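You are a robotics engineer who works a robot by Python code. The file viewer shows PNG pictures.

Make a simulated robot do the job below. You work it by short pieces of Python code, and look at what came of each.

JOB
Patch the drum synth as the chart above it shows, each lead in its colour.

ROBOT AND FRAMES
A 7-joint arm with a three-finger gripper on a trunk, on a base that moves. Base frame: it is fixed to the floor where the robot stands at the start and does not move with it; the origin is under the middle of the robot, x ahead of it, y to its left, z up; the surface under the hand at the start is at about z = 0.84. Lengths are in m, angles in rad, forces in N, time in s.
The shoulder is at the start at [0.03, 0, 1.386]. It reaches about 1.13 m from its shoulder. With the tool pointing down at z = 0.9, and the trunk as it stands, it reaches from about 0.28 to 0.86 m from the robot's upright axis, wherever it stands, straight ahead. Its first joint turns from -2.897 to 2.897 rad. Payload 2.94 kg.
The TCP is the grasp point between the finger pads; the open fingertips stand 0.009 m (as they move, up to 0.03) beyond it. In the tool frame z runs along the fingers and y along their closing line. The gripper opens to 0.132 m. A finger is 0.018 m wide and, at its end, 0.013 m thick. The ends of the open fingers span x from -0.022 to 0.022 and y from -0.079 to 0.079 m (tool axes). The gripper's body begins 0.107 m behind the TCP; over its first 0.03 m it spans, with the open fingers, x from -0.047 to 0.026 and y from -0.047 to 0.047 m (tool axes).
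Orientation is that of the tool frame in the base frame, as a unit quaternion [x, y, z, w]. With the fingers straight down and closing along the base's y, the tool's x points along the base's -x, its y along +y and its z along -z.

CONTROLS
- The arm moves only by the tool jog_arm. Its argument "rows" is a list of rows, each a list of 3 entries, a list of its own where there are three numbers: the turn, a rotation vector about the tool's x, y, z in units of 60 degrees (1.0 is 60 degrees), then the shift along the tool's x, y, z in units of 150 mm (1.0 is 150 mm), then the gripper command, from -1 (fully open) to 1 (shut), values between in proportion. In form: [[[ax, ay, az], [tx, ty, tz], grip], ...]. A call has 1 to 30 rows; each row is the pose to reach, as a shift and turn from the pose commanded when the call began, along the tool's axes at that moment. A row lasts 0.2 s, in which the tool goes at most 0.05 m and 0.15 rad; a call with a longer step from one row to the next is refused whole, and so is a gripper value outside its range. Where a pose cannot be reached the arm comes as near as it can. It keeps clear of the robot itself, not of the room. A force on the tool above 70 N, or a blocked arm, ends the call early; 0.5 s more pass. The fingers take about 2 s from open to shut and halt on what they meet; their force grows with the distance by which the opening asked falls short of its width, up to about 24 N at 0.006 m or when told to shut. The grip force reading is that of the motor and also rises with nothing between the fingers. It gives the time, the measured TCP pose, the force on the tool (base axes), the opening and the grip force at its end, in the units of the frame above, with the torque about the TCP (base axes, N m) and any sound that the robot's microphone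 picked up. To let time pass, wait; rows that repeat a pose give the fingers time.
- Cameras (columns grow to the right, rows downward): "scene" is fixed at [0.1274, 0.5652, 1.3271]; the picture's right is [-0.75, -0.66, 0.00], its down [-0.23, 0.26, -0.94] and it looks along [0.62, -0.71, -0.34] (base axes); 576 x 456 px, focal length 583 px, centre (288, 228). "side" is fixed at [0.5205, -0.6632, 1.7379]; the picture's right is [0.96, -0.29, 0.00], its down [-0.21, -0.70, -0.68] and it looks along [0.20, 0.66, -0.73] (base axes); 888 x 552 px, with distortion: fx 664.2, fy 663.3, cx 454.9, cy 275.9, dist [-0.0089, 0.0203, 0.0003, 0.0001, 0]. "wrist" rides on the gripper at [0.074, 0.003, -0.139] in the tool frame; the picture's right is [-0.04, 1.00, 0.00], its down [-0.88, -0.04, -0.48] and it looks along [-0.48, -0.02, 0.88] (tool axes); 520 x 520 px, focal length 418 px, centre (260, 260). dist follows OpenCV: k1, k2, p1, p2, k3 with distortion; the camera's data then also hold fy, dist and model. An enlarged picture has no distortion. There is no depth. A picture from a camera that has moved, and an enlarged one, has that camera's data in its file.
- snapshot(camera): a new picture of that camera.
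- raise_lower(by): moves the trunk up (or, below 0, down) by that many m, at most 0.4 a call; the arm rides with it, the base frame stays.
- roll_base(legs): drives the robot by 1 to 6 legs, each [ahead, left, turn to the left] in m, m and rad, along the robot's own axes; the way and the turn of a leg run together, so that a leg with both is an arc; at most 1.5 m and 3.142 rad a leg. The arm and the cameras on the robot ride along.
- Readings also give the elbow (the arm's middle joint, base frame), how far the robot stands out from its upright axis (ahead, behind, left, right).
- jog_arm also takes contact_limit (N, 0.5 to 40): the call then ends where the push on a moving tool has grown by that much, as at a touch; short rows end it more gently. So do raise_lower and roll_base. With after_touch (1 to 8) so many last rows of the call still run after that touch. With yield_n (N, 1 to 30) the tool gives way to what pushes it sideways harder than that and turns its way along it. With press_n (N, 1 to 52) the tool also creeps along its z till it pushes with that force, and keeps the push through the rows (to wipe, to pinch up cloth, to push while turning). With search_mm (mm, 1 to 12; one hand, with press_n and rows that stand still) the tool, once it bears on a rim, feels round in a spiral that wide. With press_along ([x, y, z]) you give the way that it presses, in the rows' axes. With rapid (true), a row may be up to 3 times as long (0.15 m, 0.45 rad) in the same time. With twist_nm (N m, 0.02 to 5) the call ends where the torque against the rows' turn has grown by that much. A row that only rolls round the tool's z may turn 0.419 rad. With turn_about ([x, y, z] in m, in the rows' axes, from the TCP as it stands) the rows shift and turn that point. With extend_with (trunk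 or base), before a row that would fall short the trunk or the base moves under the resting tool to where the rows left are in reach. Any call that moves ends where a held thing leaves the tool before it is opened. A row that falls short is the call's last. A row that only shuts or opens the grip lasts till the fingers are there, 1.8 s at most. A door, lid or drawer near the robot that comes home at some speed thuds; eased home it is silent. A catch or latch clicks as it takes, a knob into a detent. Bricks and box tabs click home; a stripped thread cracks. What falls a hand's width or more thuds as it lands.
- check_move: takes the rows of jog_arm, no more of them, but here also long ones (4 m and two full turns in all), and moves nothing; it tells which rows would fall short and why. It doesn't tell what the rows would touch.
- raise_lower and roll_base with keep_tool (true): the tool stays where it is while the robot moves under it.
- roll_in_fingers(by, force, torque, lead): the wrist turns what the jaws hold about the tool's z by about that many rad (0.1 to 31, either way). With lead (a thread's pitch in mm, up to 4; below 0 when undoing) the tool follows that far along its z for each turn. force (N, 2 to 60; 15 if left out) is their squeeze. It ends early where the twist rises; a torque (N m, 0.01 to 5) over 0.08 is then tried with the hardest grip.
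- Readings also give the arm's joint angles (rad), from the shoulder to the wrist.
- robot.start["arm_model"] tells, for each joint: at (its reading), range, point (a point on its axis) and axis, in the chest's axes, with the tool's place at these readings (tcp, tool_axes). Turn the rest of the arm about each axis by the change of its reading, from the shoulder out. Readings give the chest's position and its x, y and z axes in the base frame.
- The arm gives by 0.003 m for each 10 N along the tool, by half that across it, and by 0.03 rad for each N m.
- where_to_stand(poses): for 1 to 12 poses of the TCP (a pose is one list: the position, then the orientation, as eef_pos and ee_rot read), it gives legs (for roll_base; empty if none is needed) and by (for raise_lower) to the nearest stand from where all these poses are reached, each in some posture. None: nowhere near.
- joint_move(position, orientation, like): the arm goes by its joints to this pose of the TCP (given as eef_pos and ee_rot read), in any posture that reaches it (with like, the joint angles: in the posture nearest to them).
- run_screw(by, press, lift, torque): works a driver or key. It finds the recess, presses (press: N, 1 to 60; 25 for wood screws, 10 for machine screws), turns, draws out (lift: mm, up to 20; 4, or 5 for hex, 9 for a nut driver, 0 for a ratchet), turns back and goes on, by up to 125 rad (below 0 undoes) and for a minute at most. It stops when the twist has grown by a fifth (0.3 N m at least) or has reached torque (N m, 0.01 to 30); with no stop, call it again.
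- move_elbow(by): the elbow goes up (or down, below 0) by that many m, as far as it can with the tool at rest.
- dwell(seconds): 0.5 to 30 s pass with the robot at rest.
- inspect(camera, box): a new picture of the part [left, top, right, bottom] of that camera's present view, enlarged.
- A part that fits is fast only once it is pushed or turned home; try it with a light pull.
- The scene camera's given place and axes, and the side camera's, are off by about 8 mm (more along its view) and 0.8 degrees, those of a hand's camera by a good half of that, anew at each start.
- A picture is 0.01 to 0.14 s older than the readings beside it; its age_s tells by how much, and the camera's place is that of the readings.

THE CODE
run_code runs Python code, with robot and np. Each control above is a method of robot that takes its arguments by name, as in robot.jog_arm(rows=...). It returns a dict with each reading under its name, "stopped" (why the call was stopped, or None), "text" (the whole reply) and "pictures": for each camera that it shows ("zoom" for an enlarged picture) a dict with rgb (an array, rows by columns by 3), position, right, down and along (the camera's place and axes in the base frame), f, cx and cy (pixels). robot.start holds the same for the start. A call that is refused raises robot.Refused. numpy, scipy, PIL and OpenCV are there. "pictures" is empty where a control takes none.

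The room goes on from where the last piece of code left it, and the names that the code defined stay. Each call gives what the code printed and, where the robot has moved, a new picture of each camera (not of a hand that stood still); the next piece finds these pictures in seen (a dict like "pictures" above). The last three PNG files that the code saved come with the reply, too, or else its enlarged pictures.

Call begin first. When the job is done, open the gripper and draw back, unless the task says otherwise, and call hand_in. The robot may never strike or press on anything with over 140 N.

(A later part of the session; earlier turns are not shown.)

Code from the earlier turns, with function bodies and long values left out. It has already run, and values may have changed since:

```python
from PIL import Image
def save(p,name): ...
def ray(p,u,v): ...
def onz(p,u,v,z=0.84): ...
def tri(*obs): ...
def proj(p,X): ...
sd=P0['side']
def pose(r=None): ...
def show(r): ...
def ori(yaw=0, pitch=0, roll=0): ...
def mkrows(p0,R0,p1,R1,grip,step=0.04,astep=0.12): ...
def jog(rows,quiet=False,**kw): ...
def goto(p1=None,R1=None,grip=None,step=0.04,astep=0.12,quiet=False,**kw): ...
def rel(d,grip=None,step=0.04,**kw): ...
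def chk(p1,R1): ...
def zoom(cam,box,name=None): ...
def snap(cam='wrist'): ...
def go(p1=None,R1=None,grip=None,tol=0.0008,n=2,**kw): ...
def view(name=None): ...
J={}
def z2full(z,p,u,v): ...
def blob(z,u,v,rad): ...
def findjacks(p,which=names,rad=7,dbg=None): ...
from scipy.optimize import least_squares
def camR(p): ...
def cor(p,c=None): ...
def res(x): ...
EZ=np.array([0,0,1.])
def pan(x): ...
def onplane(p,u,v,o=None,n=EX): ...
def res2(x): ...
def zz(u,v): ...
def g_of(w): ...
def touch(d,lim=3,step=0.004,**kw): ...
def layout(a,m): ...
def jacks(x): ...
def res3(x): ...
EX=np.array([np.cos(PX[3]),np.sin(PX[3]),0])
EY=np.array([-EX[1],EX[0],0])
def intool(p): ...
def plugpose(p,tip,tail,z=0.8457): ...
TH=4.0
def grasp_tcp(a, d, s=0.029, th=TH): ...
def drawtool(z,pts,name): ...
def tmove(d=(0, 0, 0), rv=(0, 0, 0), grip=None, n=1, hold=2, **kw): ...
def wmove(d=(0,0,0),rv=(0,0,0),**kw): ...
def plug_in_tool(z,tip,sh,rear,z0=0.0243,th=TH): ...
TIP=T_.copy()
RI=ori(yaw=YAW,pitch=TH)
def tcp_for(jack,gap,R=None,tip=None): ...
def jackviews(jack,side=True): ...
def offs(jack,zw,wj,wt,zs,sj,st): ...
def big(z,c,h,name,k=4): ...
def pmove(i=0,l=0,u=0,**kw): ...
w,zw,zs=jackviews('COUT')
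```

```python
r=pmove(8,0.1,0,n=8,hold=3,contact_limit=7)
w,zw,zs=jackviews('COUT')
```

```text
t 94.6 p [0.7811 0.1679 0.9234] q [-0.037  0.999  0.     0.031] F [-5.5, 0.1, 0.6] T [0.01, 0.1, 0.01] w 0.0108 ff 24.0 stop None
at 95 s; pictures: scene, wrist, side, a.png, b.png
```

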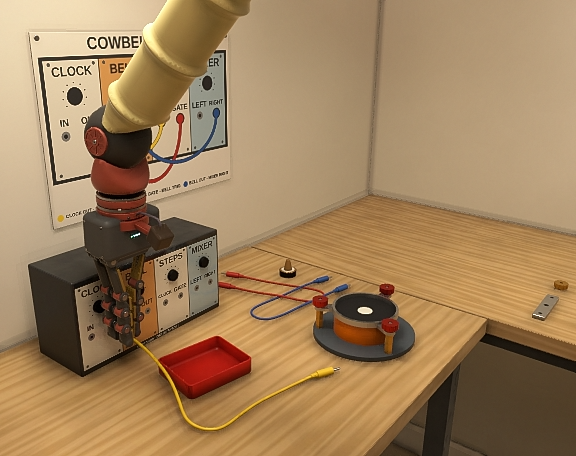

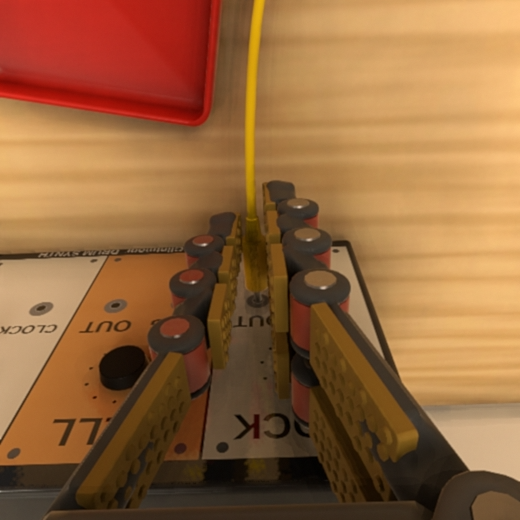

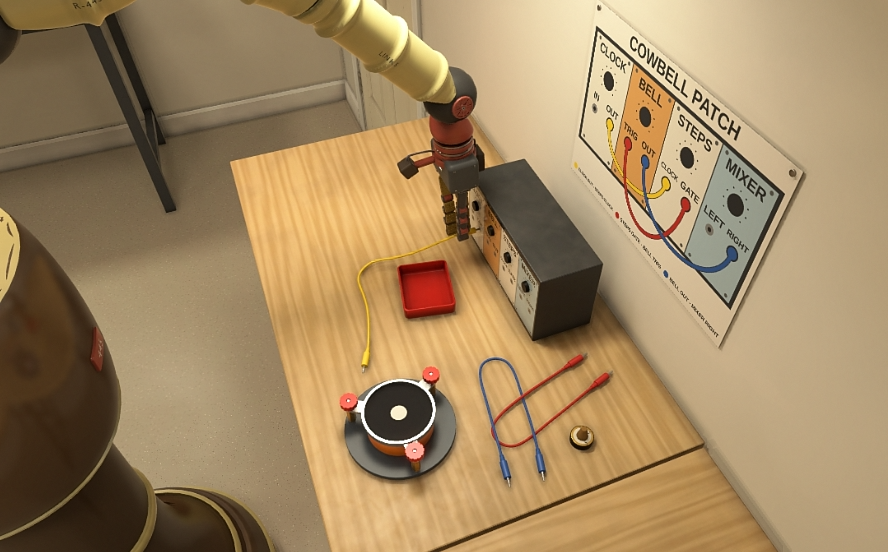

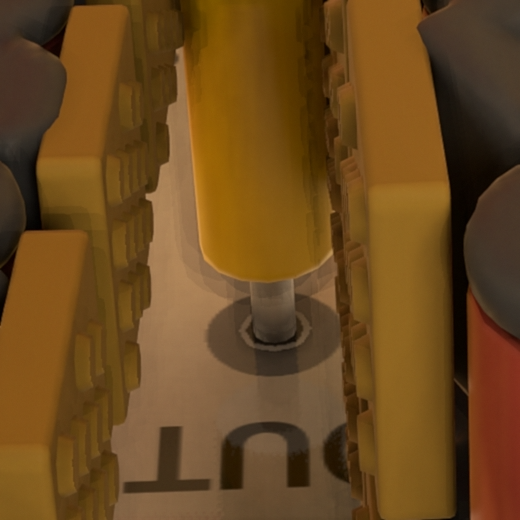

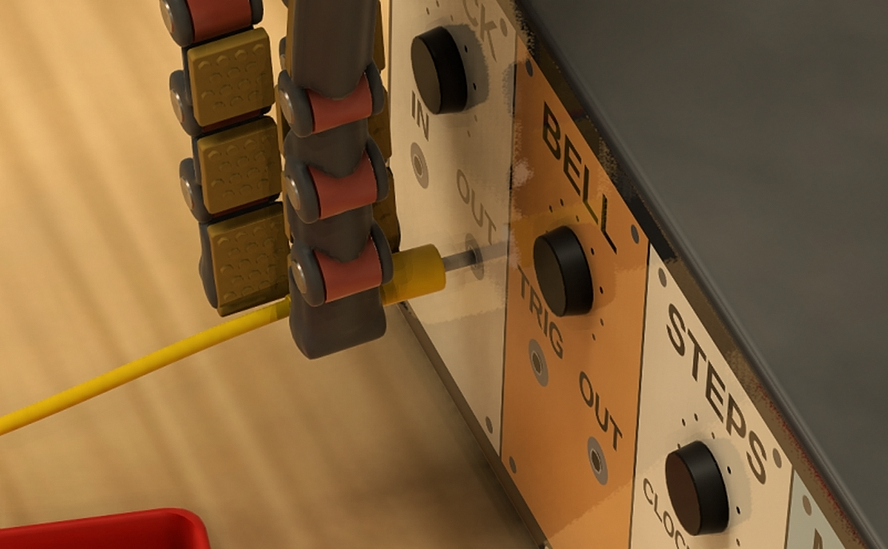

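```python
for i in range(3):
    r=pmove(2.5,0,0,n=3,hold=2,contact_limit=10)
    if r['stopped'] or abs(r['force'][0])>16: break
print(r['text'])
w,zw,zs=jackviews('COUT')
```

```text
t 99.2 p [0.7843 0.1678 0.9232] q [-0.037  0.999  0.001  0.033] F [-4.7, 1.6, -0.2] T [0.03, 0.11, 0.06] w 0.0108 ff 23.8 stop None
t 100.4 p [0.7846 0.1671 0.9232] q [-0.037  0.999  0.001  0.03 ] F [-7.3, 0.5, 2.0] T [0.03, 0.11, 0.05] w 0.0108 ff 23.8 stop None
t 101.6 p [0.7862 0.1687 0.9233] q [-0.037  0.999  0.     0.027] F [-10.4, 1.0, 1.5] T [0.01, 0.2, 0.07] w 0.0108 ff 23.7 stop None
t: 101.6
eef_pos: [0.7862, 0.1687, 0.9233]
ee_rot: [-0.037, 0.999, 0.0, 0.027]
force: [-10.4, 1.0, 1.5]
mean force: [-10.55, 0.87, 1.09]
wrist_torque: [0.01, 0.2, 0.07]
gripper_width: 0.0108
finger_force: 23.7
joint angles: [-0.22, 1.23, 0.073, 1.072, -0.012, 0.703, 0.154]
elbow: [0.4565, 0.0966, 1.4636]
joints allow a turn about the tool's z of: [2.793, -3.142]
trunk travel left (down, up): [-0.435, 0.105]
robot x, y, heading: [-0.0014, -0.0035, -0.0]
stands out: [0.831, 0.27, 0.281, 0.27]
chest position: [0.0067, 0.0031, 1.3705]
chest axes: [[1.0, 0.0001, -0.0053], [-0.0001, 1.0, -0.0025], [0.0053, 0.0025, 1.0]]
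at 102 s; pictures: scene, wrist, side, a.png, b.png
```

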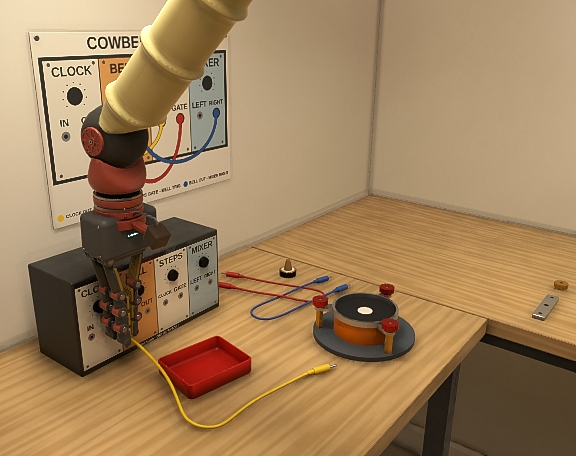

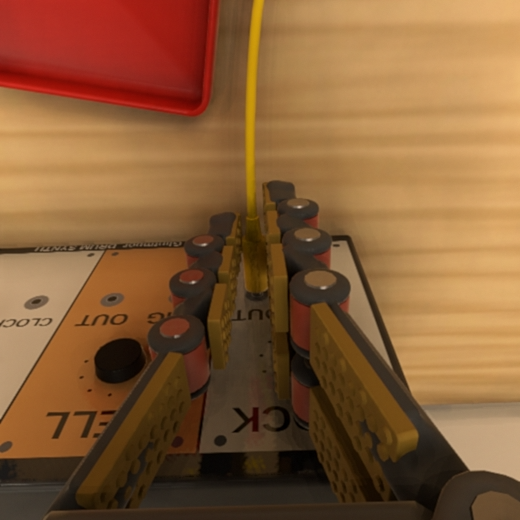

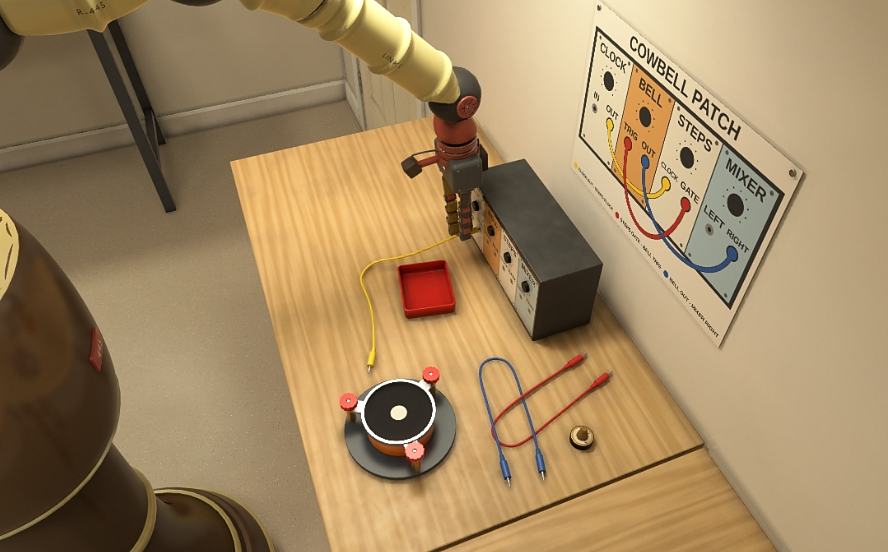

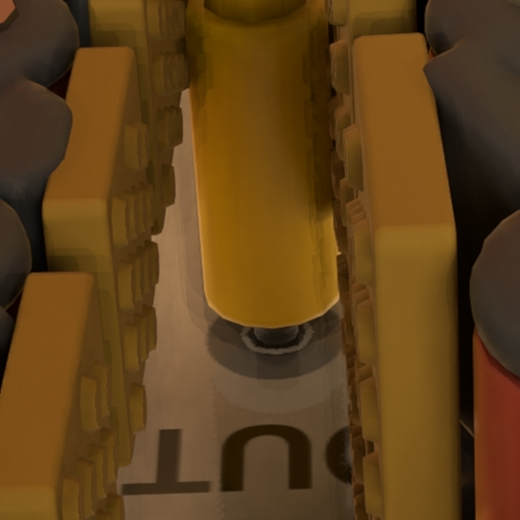

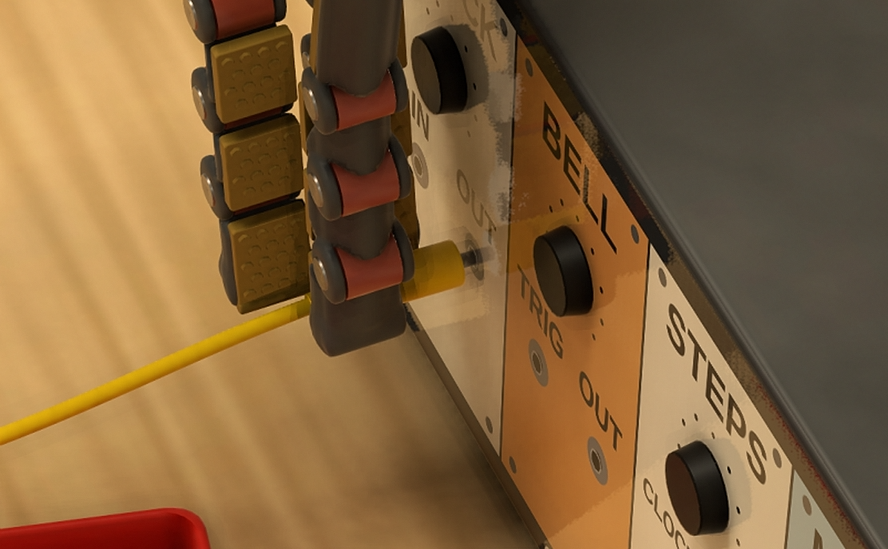

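```python
for i in range(3):
    r=pmove(1.5,0,0,n=2,hold=2)
    if r['stopped'] or abs(r['force'][0])>19 or 'click' in r['text']: break
print(r['text'])
w,zw,zs=jackviews('COUT')
```

```text
t 106.1 p [0.7875 0.1684 0.9239] q [-0.038  0.999  0.001  0.026] F [-11.2, -0.3, 2.1] T [0.02, 0.23, 0.02] w 0.0108 ff 23.8 stop None
t 107.0 p [0.79   0.1692 0.9222] q [-0.038  0.999  0.     0.026] F [-8.2, 1.1, -1.1] T [0.03, 0.31, 0.06] w 0.0108 ff 23.9 stop None
   >> heard: snap
t 107.9 p [0.7913 0.1688 0.9217] q [-0.038  0.999  0.     0.026] F [-10.0, 1.0, 1.4] T [0.01, 0.26, 0.08] w 0.0108 ff 23.7 stop None
t: 107.9
eef_pos: [0.7913, 0.1688, 0.9217]
ee_rot: [-0.038, 0.999, 0.0, 0.026]
force: [-10.0, 1.0, 1.4]
mean force: [-9.81, 0.33, 1.03]
wrist_torque: [0.01, 0.26, 0.08]
gripper_width: 0.0108
finger_force: 23.7
joint angles: [-0.22, 1.244, 0.066, 1.052, -0.012, 0.717, 0.152]
elbow: [0.4579, 0.0952, 1.4587]
joints allow a turn about the tool's z of: [2.793, -3.142]
trunk travel left (down, up): [-0.435, 0.105]
robot x, y, heading: [-0.0014, -0.0035, -0.0]
stands out: [0.836, 0.27, 0.281, 0.27]
chest position: [0.0072, 0.0039, 1.3705]
chest axes: [[1.0, 0.0001, -0.0053], [-0.0001, 1.0, -0.0025], [0.0053, 0.0025, 1.0]]
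at 108 s; pictures: scene, wrist, side, a.png, b.png
```

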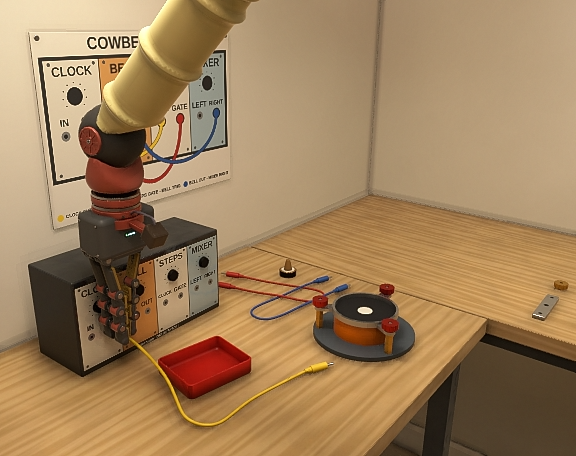

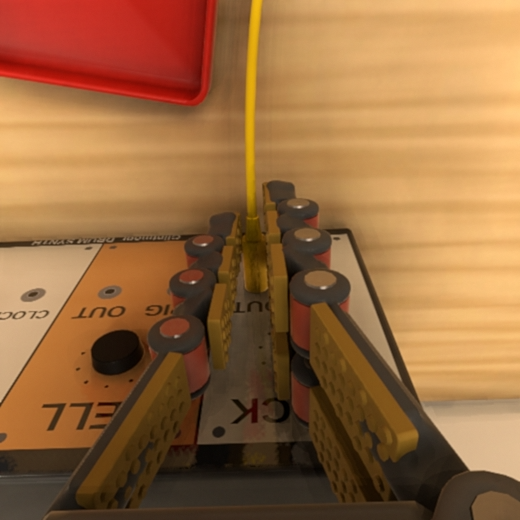

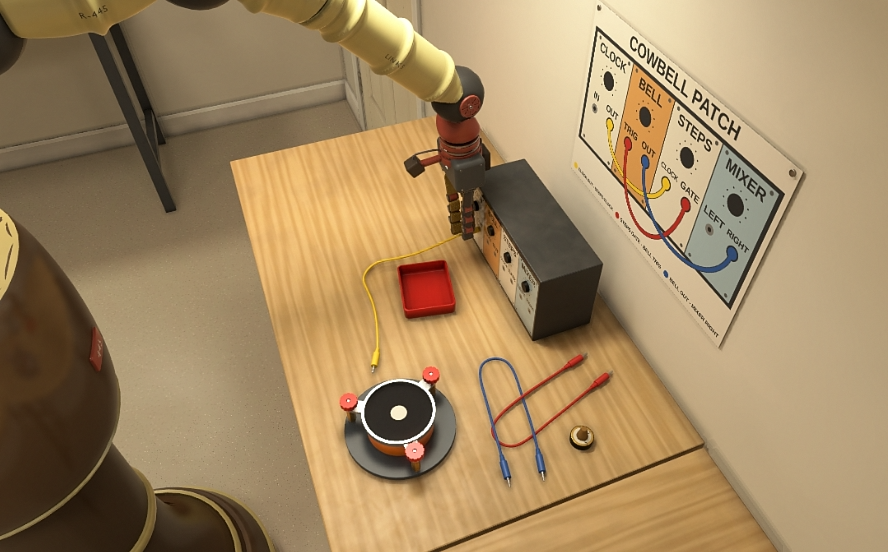

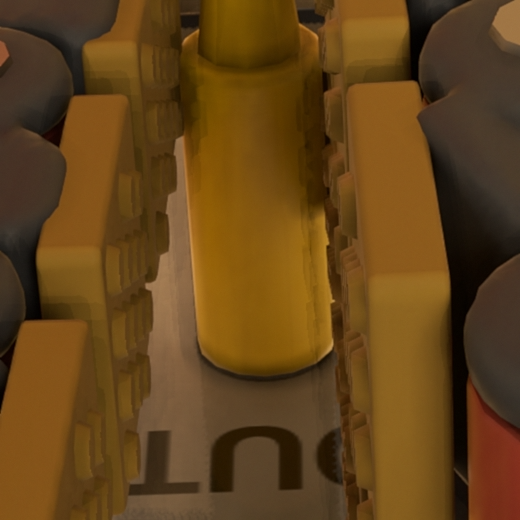

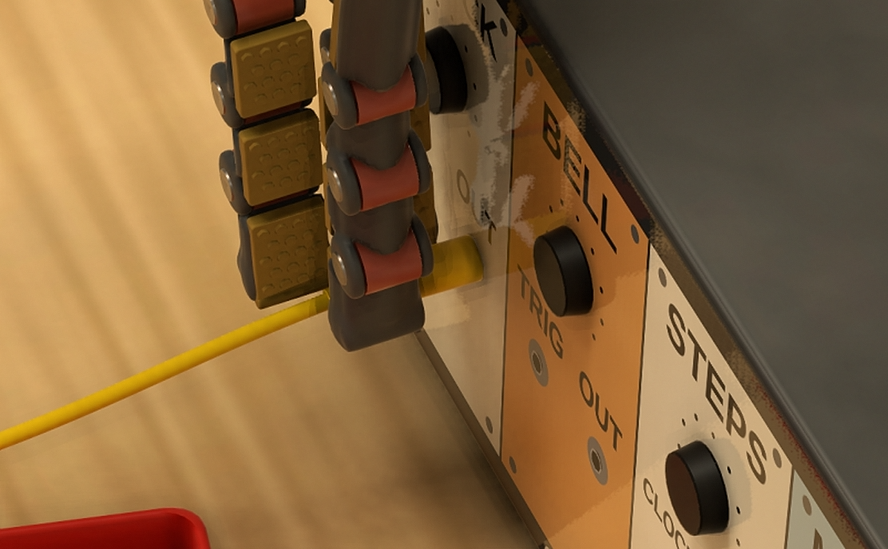

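```python
for i in range(4):
    r=pmove(-1.2,0,0,n=1,hold=3)
    if r['force'][0]>1.0: break
zs1=zoom('side',[440,210,520,260],'a.png')
r=tmove(grip=g_of(0.021),hold=3)
r=pmove(-4,0,25,n=3,hold=0)
r=pmove(-40,0,50,n=3,hold=1)
w,zw,zs=jackviews('COUT')
```

```text
t 112.2 p [0.7913 0.1688 0.9217] q [-0.038  0.999  0.     0.028] F [-8.5, 1.2, 0.4] T [0.02, 0.21, 0.05] w 0.0108 ff 23.7 stop None
t 113.1 p [0.7913 0.1689 0.9216] q [-0.037  0.999  0.     0.029] F [-6.2, 1.5, -0.1] T [-0.06, 0.19, 0.05] w 0.0108 ff 24.0 stop None
t 114.0 p [0.7912 0.169  0.9216] q [-0.037  0.999  0.001  0.031] F [-2.0, 0.0, -1.7] T [-0.06, 0.15, -0.02] w 0.0108 ff 23.5 stop None
t 114.9 p [0.7911 0.1689 0.9219] q [-0.036  0.999  0.     0.032] F [0.1, 1.2, -2.1] T [0.0, 0.12, 0.08] w 0.0108 ff 24.1 stop None
t 116.6 p [0.7907 0.1682 0.9242] q [-0.036  0.999  0.     0.032] F [-0.3, 1.1, 0.1] T [-0.03, -0.02, 0.01] w 0.0206 ff 0.1 stop None
t 117.8 p [0.787  0.1675 0.9488] q [-0.036  0.999  0.     0.032] F [0.5, 0.6, 0.3] T [-0.01, 0.06, 0.04] w 0.0206 ff 0.2 stop None
t 119.2 p [0.7452 0.1672 0.9979] q [-0.036  0.999  0.     0.032] F [-0.2, 0.0, 1.2] T [-0.02, -0.03, 0.01] w 0.0206 ff 0.1 stop None
at 120 s; pictures: scene, wrist, side, a.png, b.png
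```

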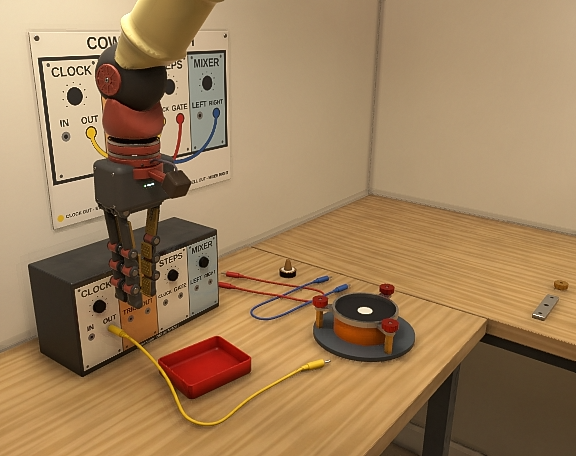

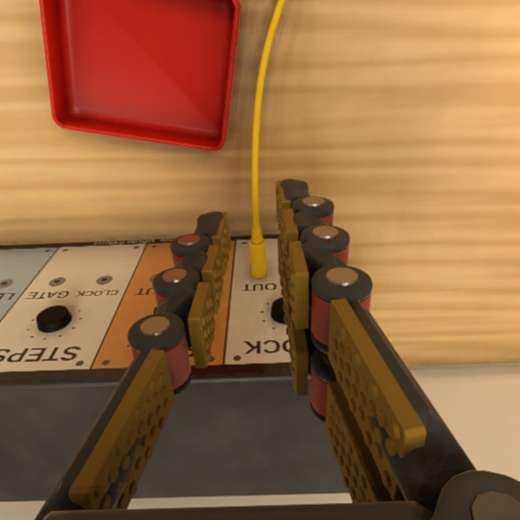

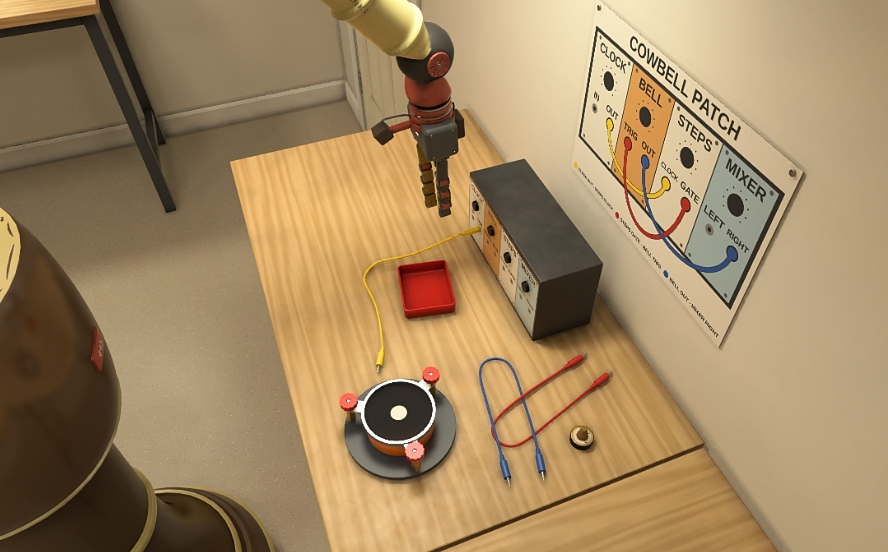

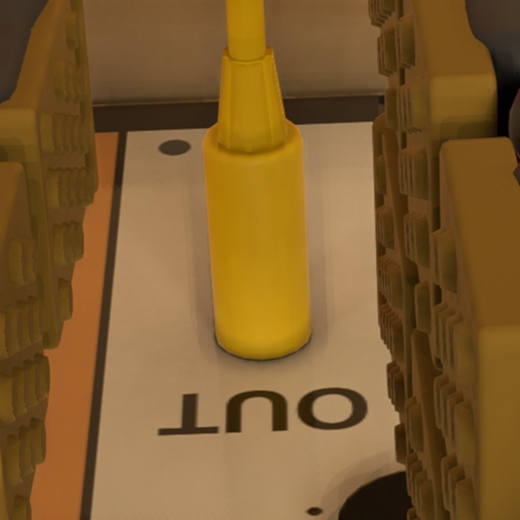

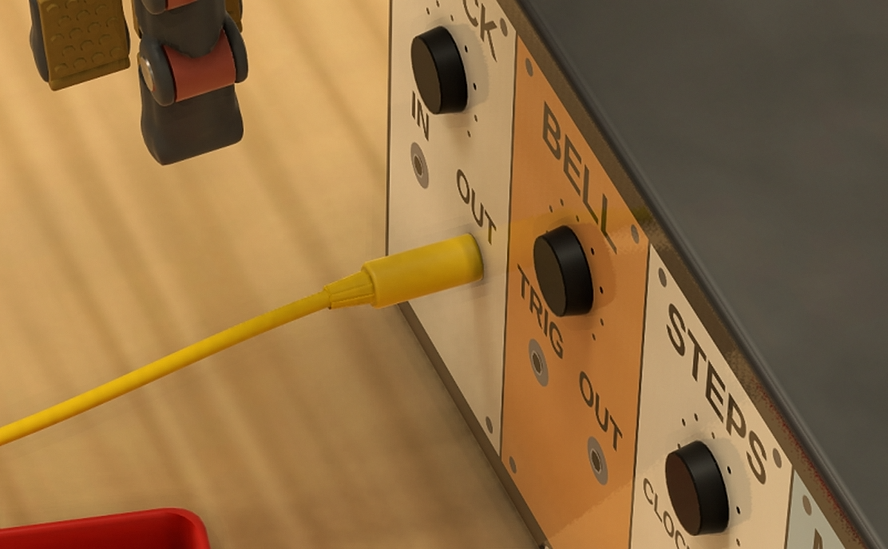

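```python
def clampR(yaw): return ori(yaw=yaw,pitch=TH)
r=goto([0.66,0.10,1.0],clampR(-45),grip=g_of(0.030))
r=go([0.585,0.012,0.93],clampR(-108))
z=zoom('wrist',[180,130,340,290],'a.png')
```

```text
t 125.0 p [0.66   0.0969 1.0017] q [ 0.383  0.923 -0.012  0.035] F [-0.3, 0.2, -0.1] T [-0.01, 0.03, 0.02] w 0.0303 ff 0.1 stop None
t 130.0 p [0.5846 0.0113 0.9307] q [ 0.809  0.587 -0.027  0.018] F [-0.6, 0.1, -0.3] T [0.0, -0.01, -0.01] w 0.0303 ff 0.1 stop None
at 130 s; pictures: scene, wrist, side, a.png
```

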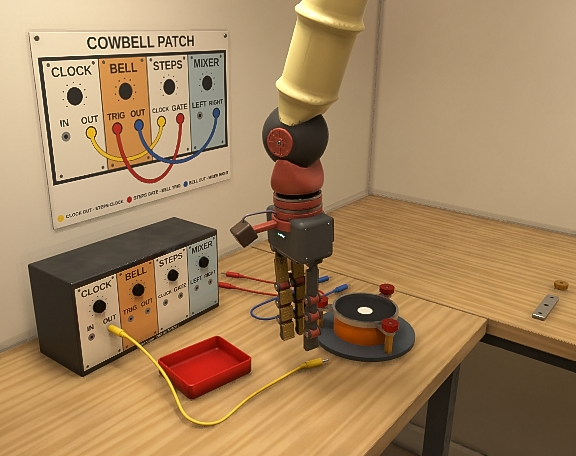

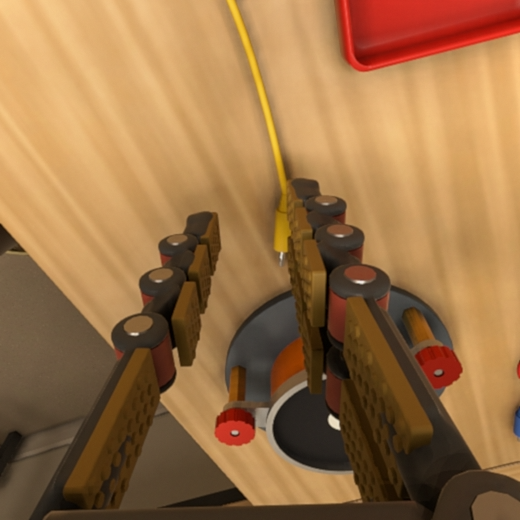

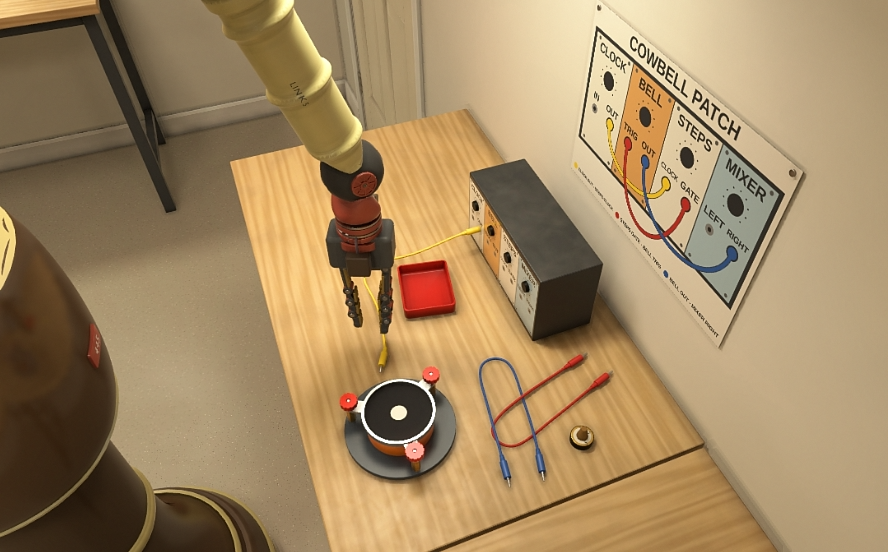

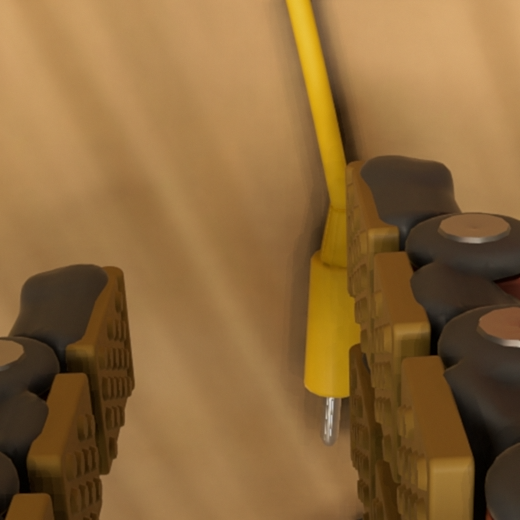

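```python
a,d,yw,L=plugpose(z,(332,386),(338,261)); print(a,yw,L)
gp,gR=grasp_tcp(a,d); print(gp)
MARK=[[x,y,0.0245] for x in (-0.029,-0.003) for y in (-0.0055,0.0055)]
def lookgrip(name='a.png'):
    z=zoom('wrist',[195,195,325,325]); drawtool(z,MARK,name); return z
def descend(gp,gR):
    r=go(gp+[0,0,0.025],gR,tol=0.0015,n=1)
    p,R=pose()
    r=wmove([0,0,gp[2]+0.001-p[2]],n=6,hold=3,contact_limit=4)
    return lookgrip()
z=descend(gp,gR)
```

```text
[ 0.5853 -0.0351  0.8457] -111.52927122630072 0.025753602117529317
[ 0.5966 -0.0064  0.8711]
t 131.9 p [ 0.596  -0.0065  0.8963] q [ 0.825  0.563 -0.029  0.021] F [-0.9, 0.0, 0.0] T [0.02, -0.02, 0.0] w 0.0303 ff 0.1 stop None
t 133.8 p [ 0.5954 -0.0049  0.8736] q [ 0.825  0.563 -0.029  0.021] F [0.4, -0.4, 0.0] T [0.0, -0.02, -0.02] w 0.0303 ff 0.0 stop None
at 134 s; pictures: scene, wrist, side, a.png
```

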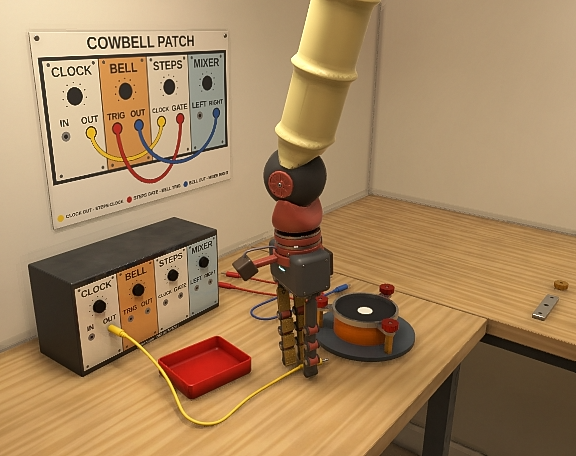

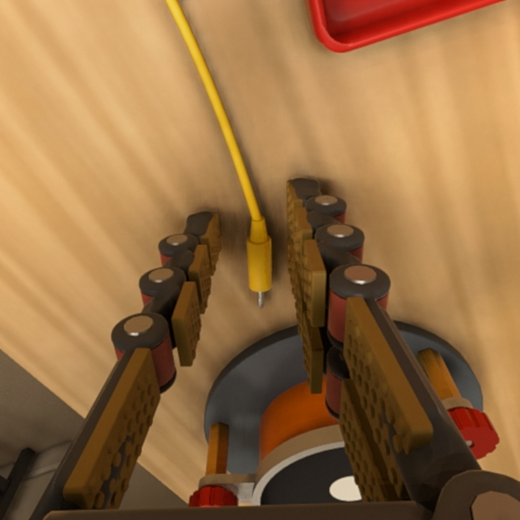

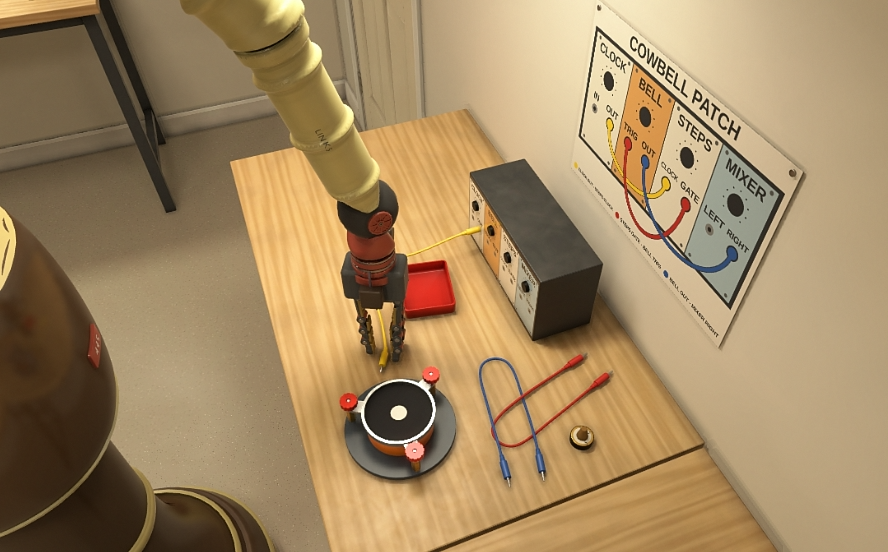

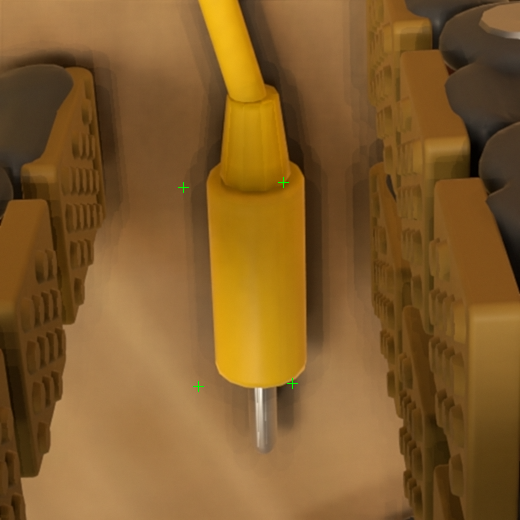

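```python
r=tmove([-0.001,0.002,0.0016],n=2,hold=2)
r=tmove(grip=g_of(0.015),hold=1)
r=tmove(grip=1,hold=4)
z=lookgrip('a.png')
r=wmove([0,0,0.03],n=3)
z=lookgrip('b.png')
```

```text
t 134.7 p [ 0.5968 -0.0068  0.872 ] q [ 0.825  0.563 -0.029  0.021] F [-1.0, 0.5, 1.0] T [0.02, 0.01, 0.02] w 0.0303 ff 0.1 stop None
t 135.7 p [ 0.5965 -0.0072  0.8724] q [ 0.825  0.563 -0.029  0.021] F [0.0, 0.2, 0.1] T [0.01, -0.01, -0.03] w 0.0148 ff 0.0 stop None
t 137.5 p [ 0.5959 -0.0069  0.8715] q [ 0.825  0.563 -0.03   0.021] F [0.5, -0.5, 0.6] T [-0.03, -0.01, 0.02] w 0.0104 ff 23.9 stop None
t 138.6 p [ 0.5977 -0.0089  0.9011] q [ 0.825  0.563 -0.03   0.021] F [0.6, -0.2, -0.1] T [-0.01, 0.01, 0.0] w 0.0104 ff 24.2 stop None
at 139 s; pictures: scene, wrist, side, a.png, b.png
```

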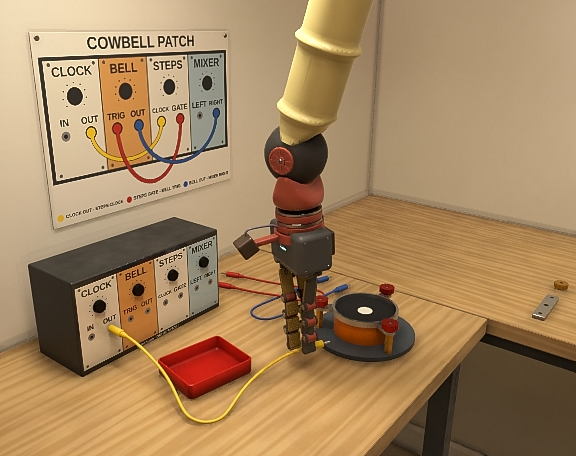

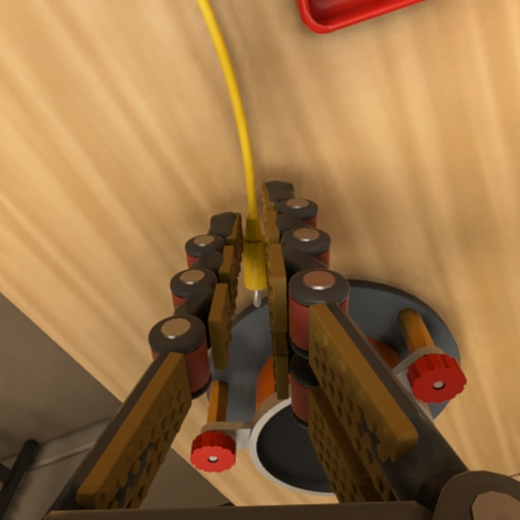

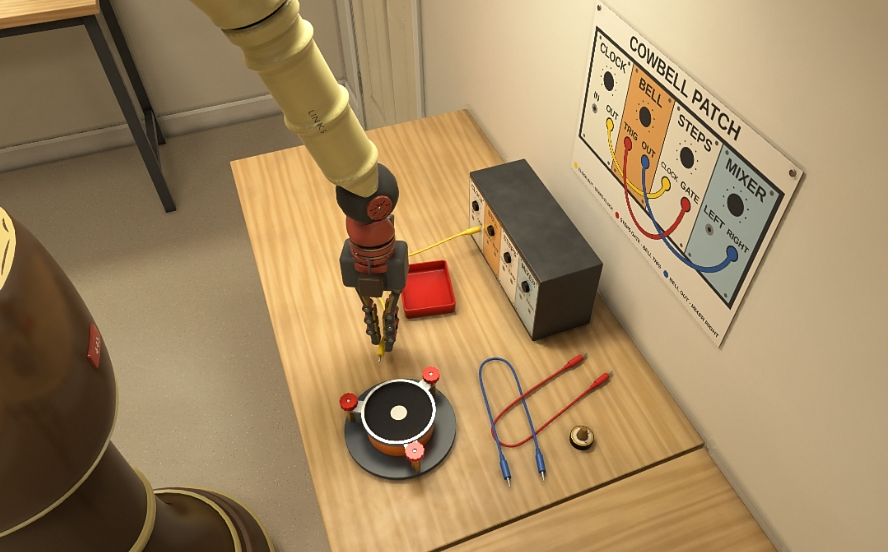

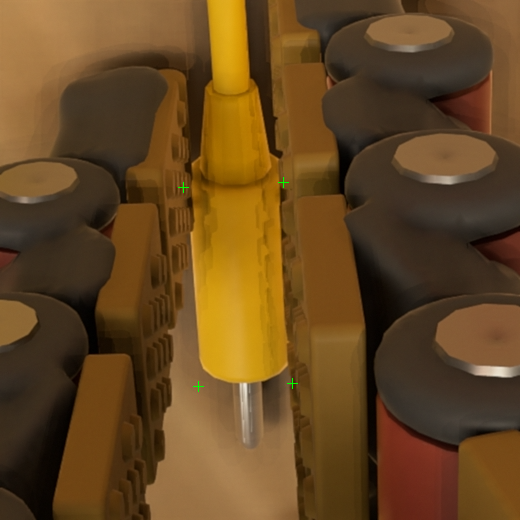

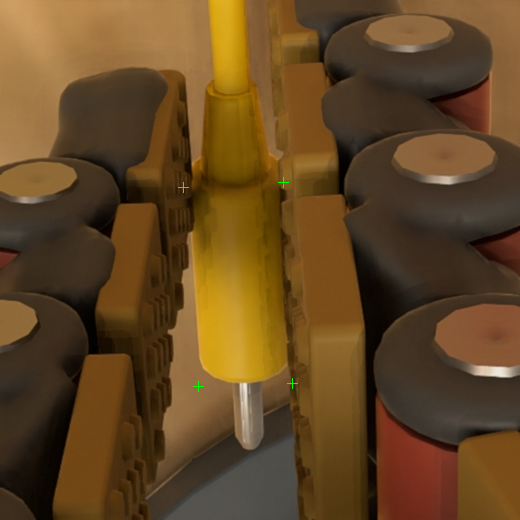

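```python
T_,S_,R_=plug_in_tool(z,(249,447),(243,364),(236,173),z0=0.025); print(T_,S_,R_); TIP=T_.copy()
r=goto([0.605,0.02,0.99],clampR(-100),step=0.025)
r=goto([0.66,0.04,1.0],clampR(-35),step=0.025,astep=0.1)
r=goto([0.73,0.055,0.99],RI,step=0.025,astep=0.1)
def approach(jack):
    r=go(tcp_for(jack,0.028),RI,step=0.02,tol=0.0015,n=1)
    p,R=pose()
    r=wmove(tcp_for(jack,0.008)-p,n=4,hold=3,contact_limit=3)
    return jackviews(jack)
w,zw,zs=approach('SCLK')
```

```text
[-0.0401 -0.0002  0.0278] [-0.0276 -0.0003  0.0269] [-0.0019  0.0003  0.0251]
t 140.5 p [0.6036 0.022  0.9917] q [ 0.767  0.64  -0.025  0.022] F [0.0, 0.1, -0.7] T [0.04, 0.01, -0.02] w 0.0104 ff 24.1 stop None
t 143.2 p [0.6602 0.0393 0.998 ] q [ 0.3    0.953 -0.011  0.031] F [0.1, 0.2, -0.9] T [-0.02, -0.02, 0.0] w 0.0104 ff 24.3 stop None
t 145.0 p [0.7305 0.0537 0.99  ] q [-0.037  0.999  0.002  0.035] F [-0.6, 0.4, -0.8] T [0.0, 0.01, 0.03] w 0.0104 ff 23.7 stop None
t 147.1 p [0.7564 0.062  0.9233] q [-0.037  0.999  0.002  0.036] F [0.5, 0.3, -0.7] T [0.0, 0.0, -0.02] w 0.0104 ff 24.3 stop None
t 148.7 p [0.7752 0.0605 0.9222] q [-0.037  0.999  0.002  0.036] F [-0.4, 0.2, -0.6] T [0.02, 0.05, -0.01] w 0.0104 ff 24.1 stop None
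at 149 s; pictures: scene, wrist, side, a.png, b.png
```

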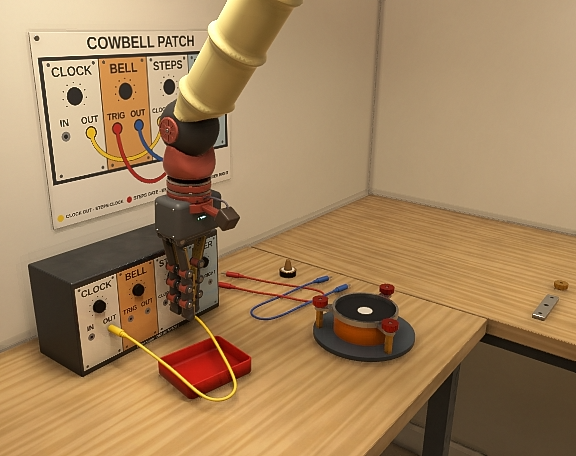

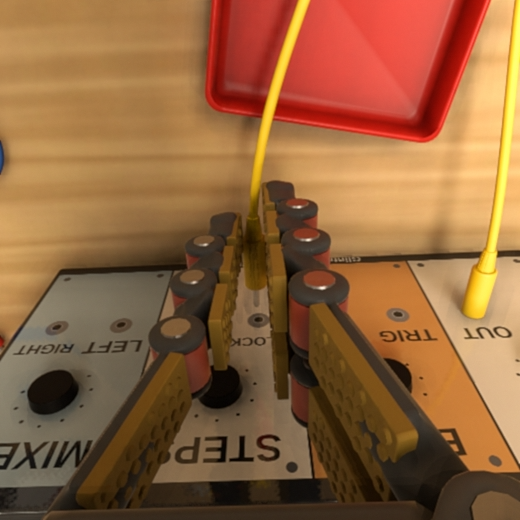

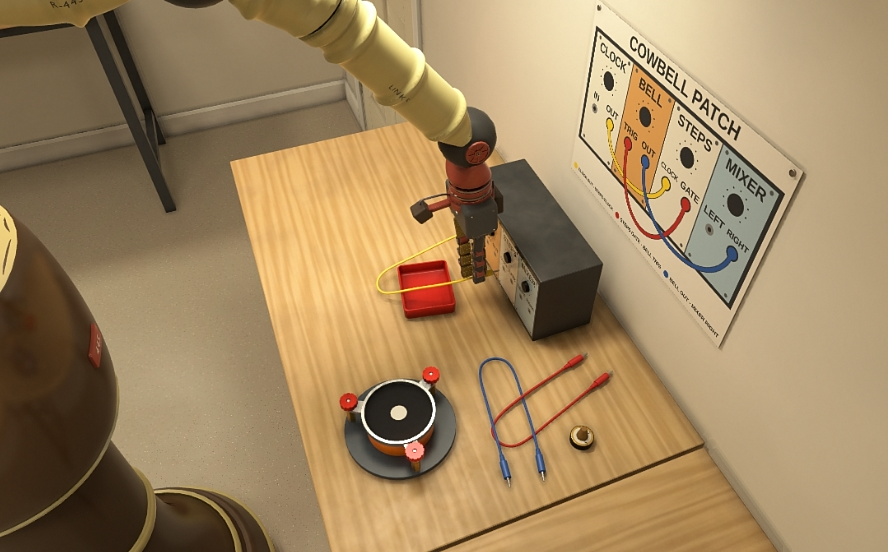

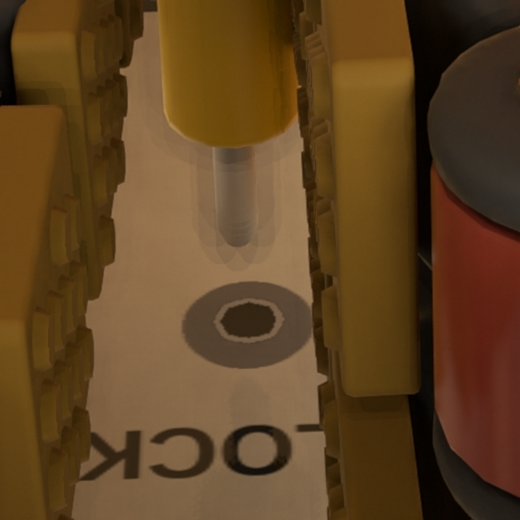

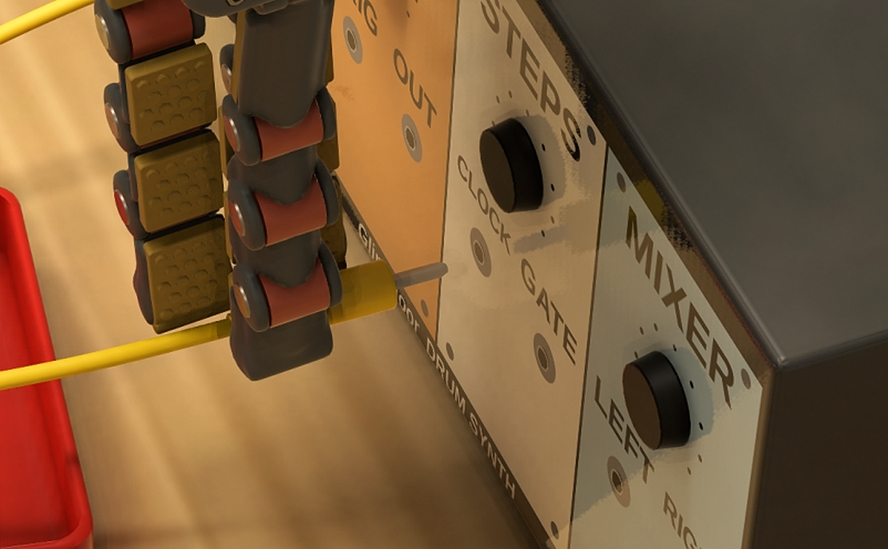

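```python
d=offs('SCLK',zw,(249,320),(237,228),zs,(481,252),(441,270))*1000
r=pmove(-d[0]-3.6,-d[1],-d[2],n=3,hold=3)
w,zw,zs=jackviews('SCLK'); big(zs,(460,258),70,'b.png',5)
```

```text
tip - jack (in, left, up) mm [-9.415  -0.6822 -1.0779] res [-0.522  -1.3215  0.7182 -1.0158]
t 150.0 p [0.7816 0.0622 0.9231] q [-0.037  0.999  0.002  0.036] F [-0.3, 0.0, -0.4] T [0.04, 0.01, 0.01] w 0.0104 ff 23.8 stop None
at 150 s; pictures: scene, wrist, side, a.png, b.png
```

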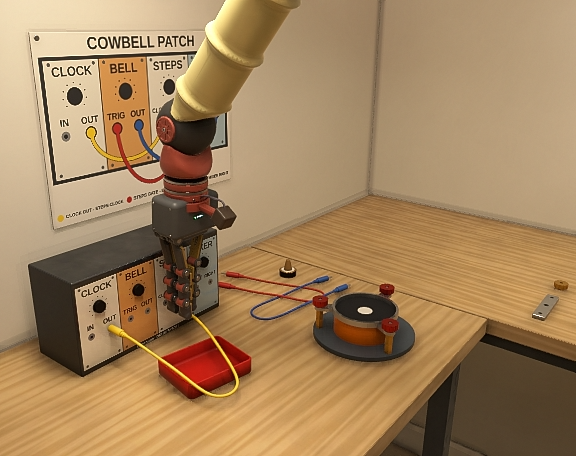

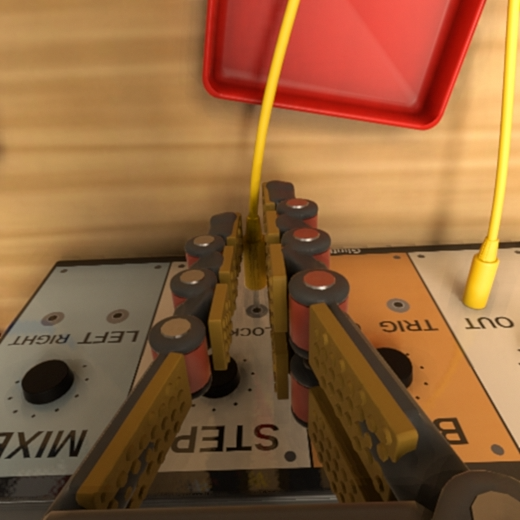

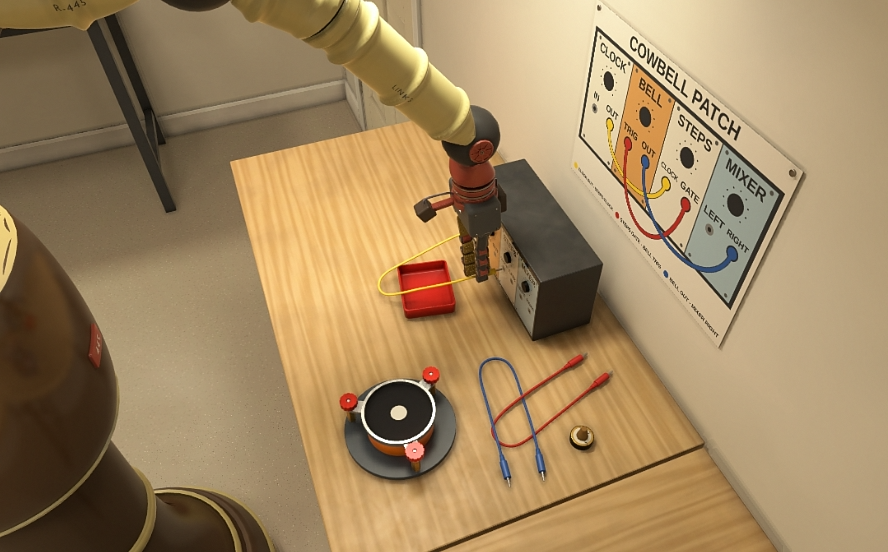

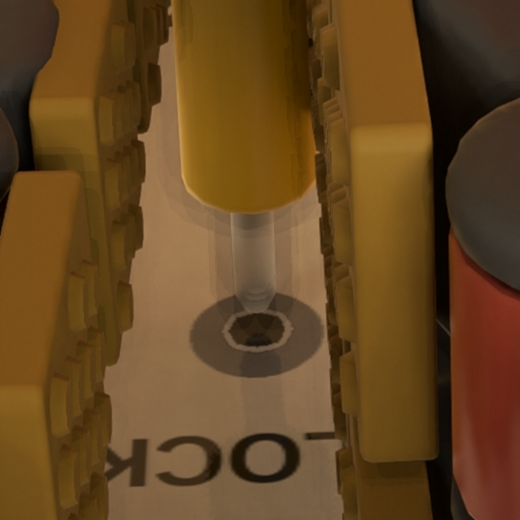

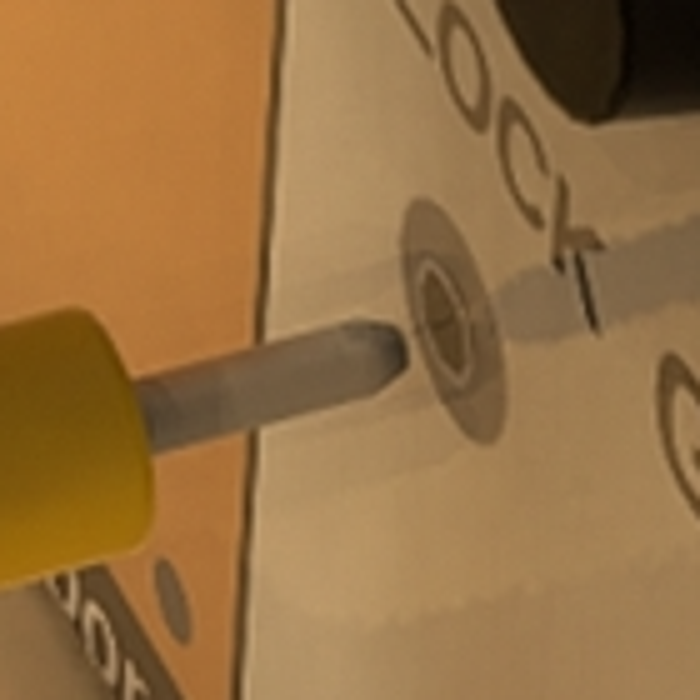

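```python
d=offs('SCLK',zw,(257,330),(254,295),zs,(479,251.6),(464.4,258.8))*1000
r=pmove(0.5,-d[1],-d[2]+0.1,n=1,hold=2)
def insert(first=8):
    r=pmove(first,0,0,n=8,hold=2,contact_limit=8)
    if r['stopped']: return r
    tot=first; snapped=False
    while tot<21:
        st=2.5 if tot<14 else 1.5
        r=pmove(st,0,0,n=2,hold=2); tot+=st
        F=np.array(r['force'])
        if 'snap' in r['text']: snapped=True; break
        if r['stopped'] or abs(F@EX)>17 or abs(F@EY)>6 or abs(F[2])>6: break
    if snapped: r=pmove(1.0,0,0,n=1,hold=2)
    print('pushed',tot,'snapped',snapped); return r
r=insert()
w,zw,zs=jackviews('SCLK')
```

```text
tip - jack (in, left, up) mm [-3.3501 -0.1465 -0.6759] res [-0.2715 -0.7034  0.3872 -0.5398]
t 150.7 p [0.7817 0.0622 0.925 ] q [-0.037  0.999  0.002  0.036] F [0.0, 0.7, 0.0] T [-0.01, -0.03, 0.04] w 0.0104 ff 23.8 stop None
t 152.9 p [0.7887 0.0614 0.9253] q [-0.037  0.999  0.002  0.034] F [-4.6, -0.6, 1.7] T [-0.01, 0.08, 0.03] w 0.0104 ff 23.6 stop None
t 153.8 p [0.7912 0.0622 0.9239] q [-0.037  0.999  0.002  0.034] F [-3.2, -1.3, 0.4] T [-0.02, 0.07, 0.01] w 0.0104 ff 24.3 stop None
t 154.7 p [0.7919 0.0614 0.9251] q [-0.037  0.999  0.002  0.033] F [-7.4, -0.4, 2.3] T [-0.01, 0.13, 0.03] w 0.0104 ff 23.6 stop None
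t 155.6 p [0.7927 0.061  0.9239] q [-0.036  0.999  0.     0.03 ] F [-9.7, -1.5, 2.3] T [-0.03, 0.19, -0.05] w 0.0104 ff 23.8 stop None
t 156.5 p [0.7942 0.0618 0.9236] q [-0.036  0.999  0.     0.029] F [-12.0, -0.8, 1.8] T [0.02, 0.23, -0.02] w 0.0104 ff 24.1 stop None
t 157.4 p [0.8014 0.064  0.9258] q [-0.037  0.999  0.001  0.035] F [-0.8, 2.1, 2.6] T [0.06, -0.05, 0.03] w 0.0 ff 18.0 stop None
t 158.3 p [0.8018 0.0635 0.9263] q [-0.036  0.999  0.001  0.036] F [-1.4, 1.1, 4.4] T [0.01, 0.0, -0.01] w 0.0 ff 18.0 stop None
t 159.2 p [0.8054 0.0631 0.9265] q [-0.035  0.999  0.001  0.036] F [-2.0, 0.2, 5.0] T [-0.02, 0.03, 0.01] w 0.0 ff 18.0 stop None
pushed 21.5 snapped False
at 159 s; pictures: scene, wrist, side, a.png, b.png
```

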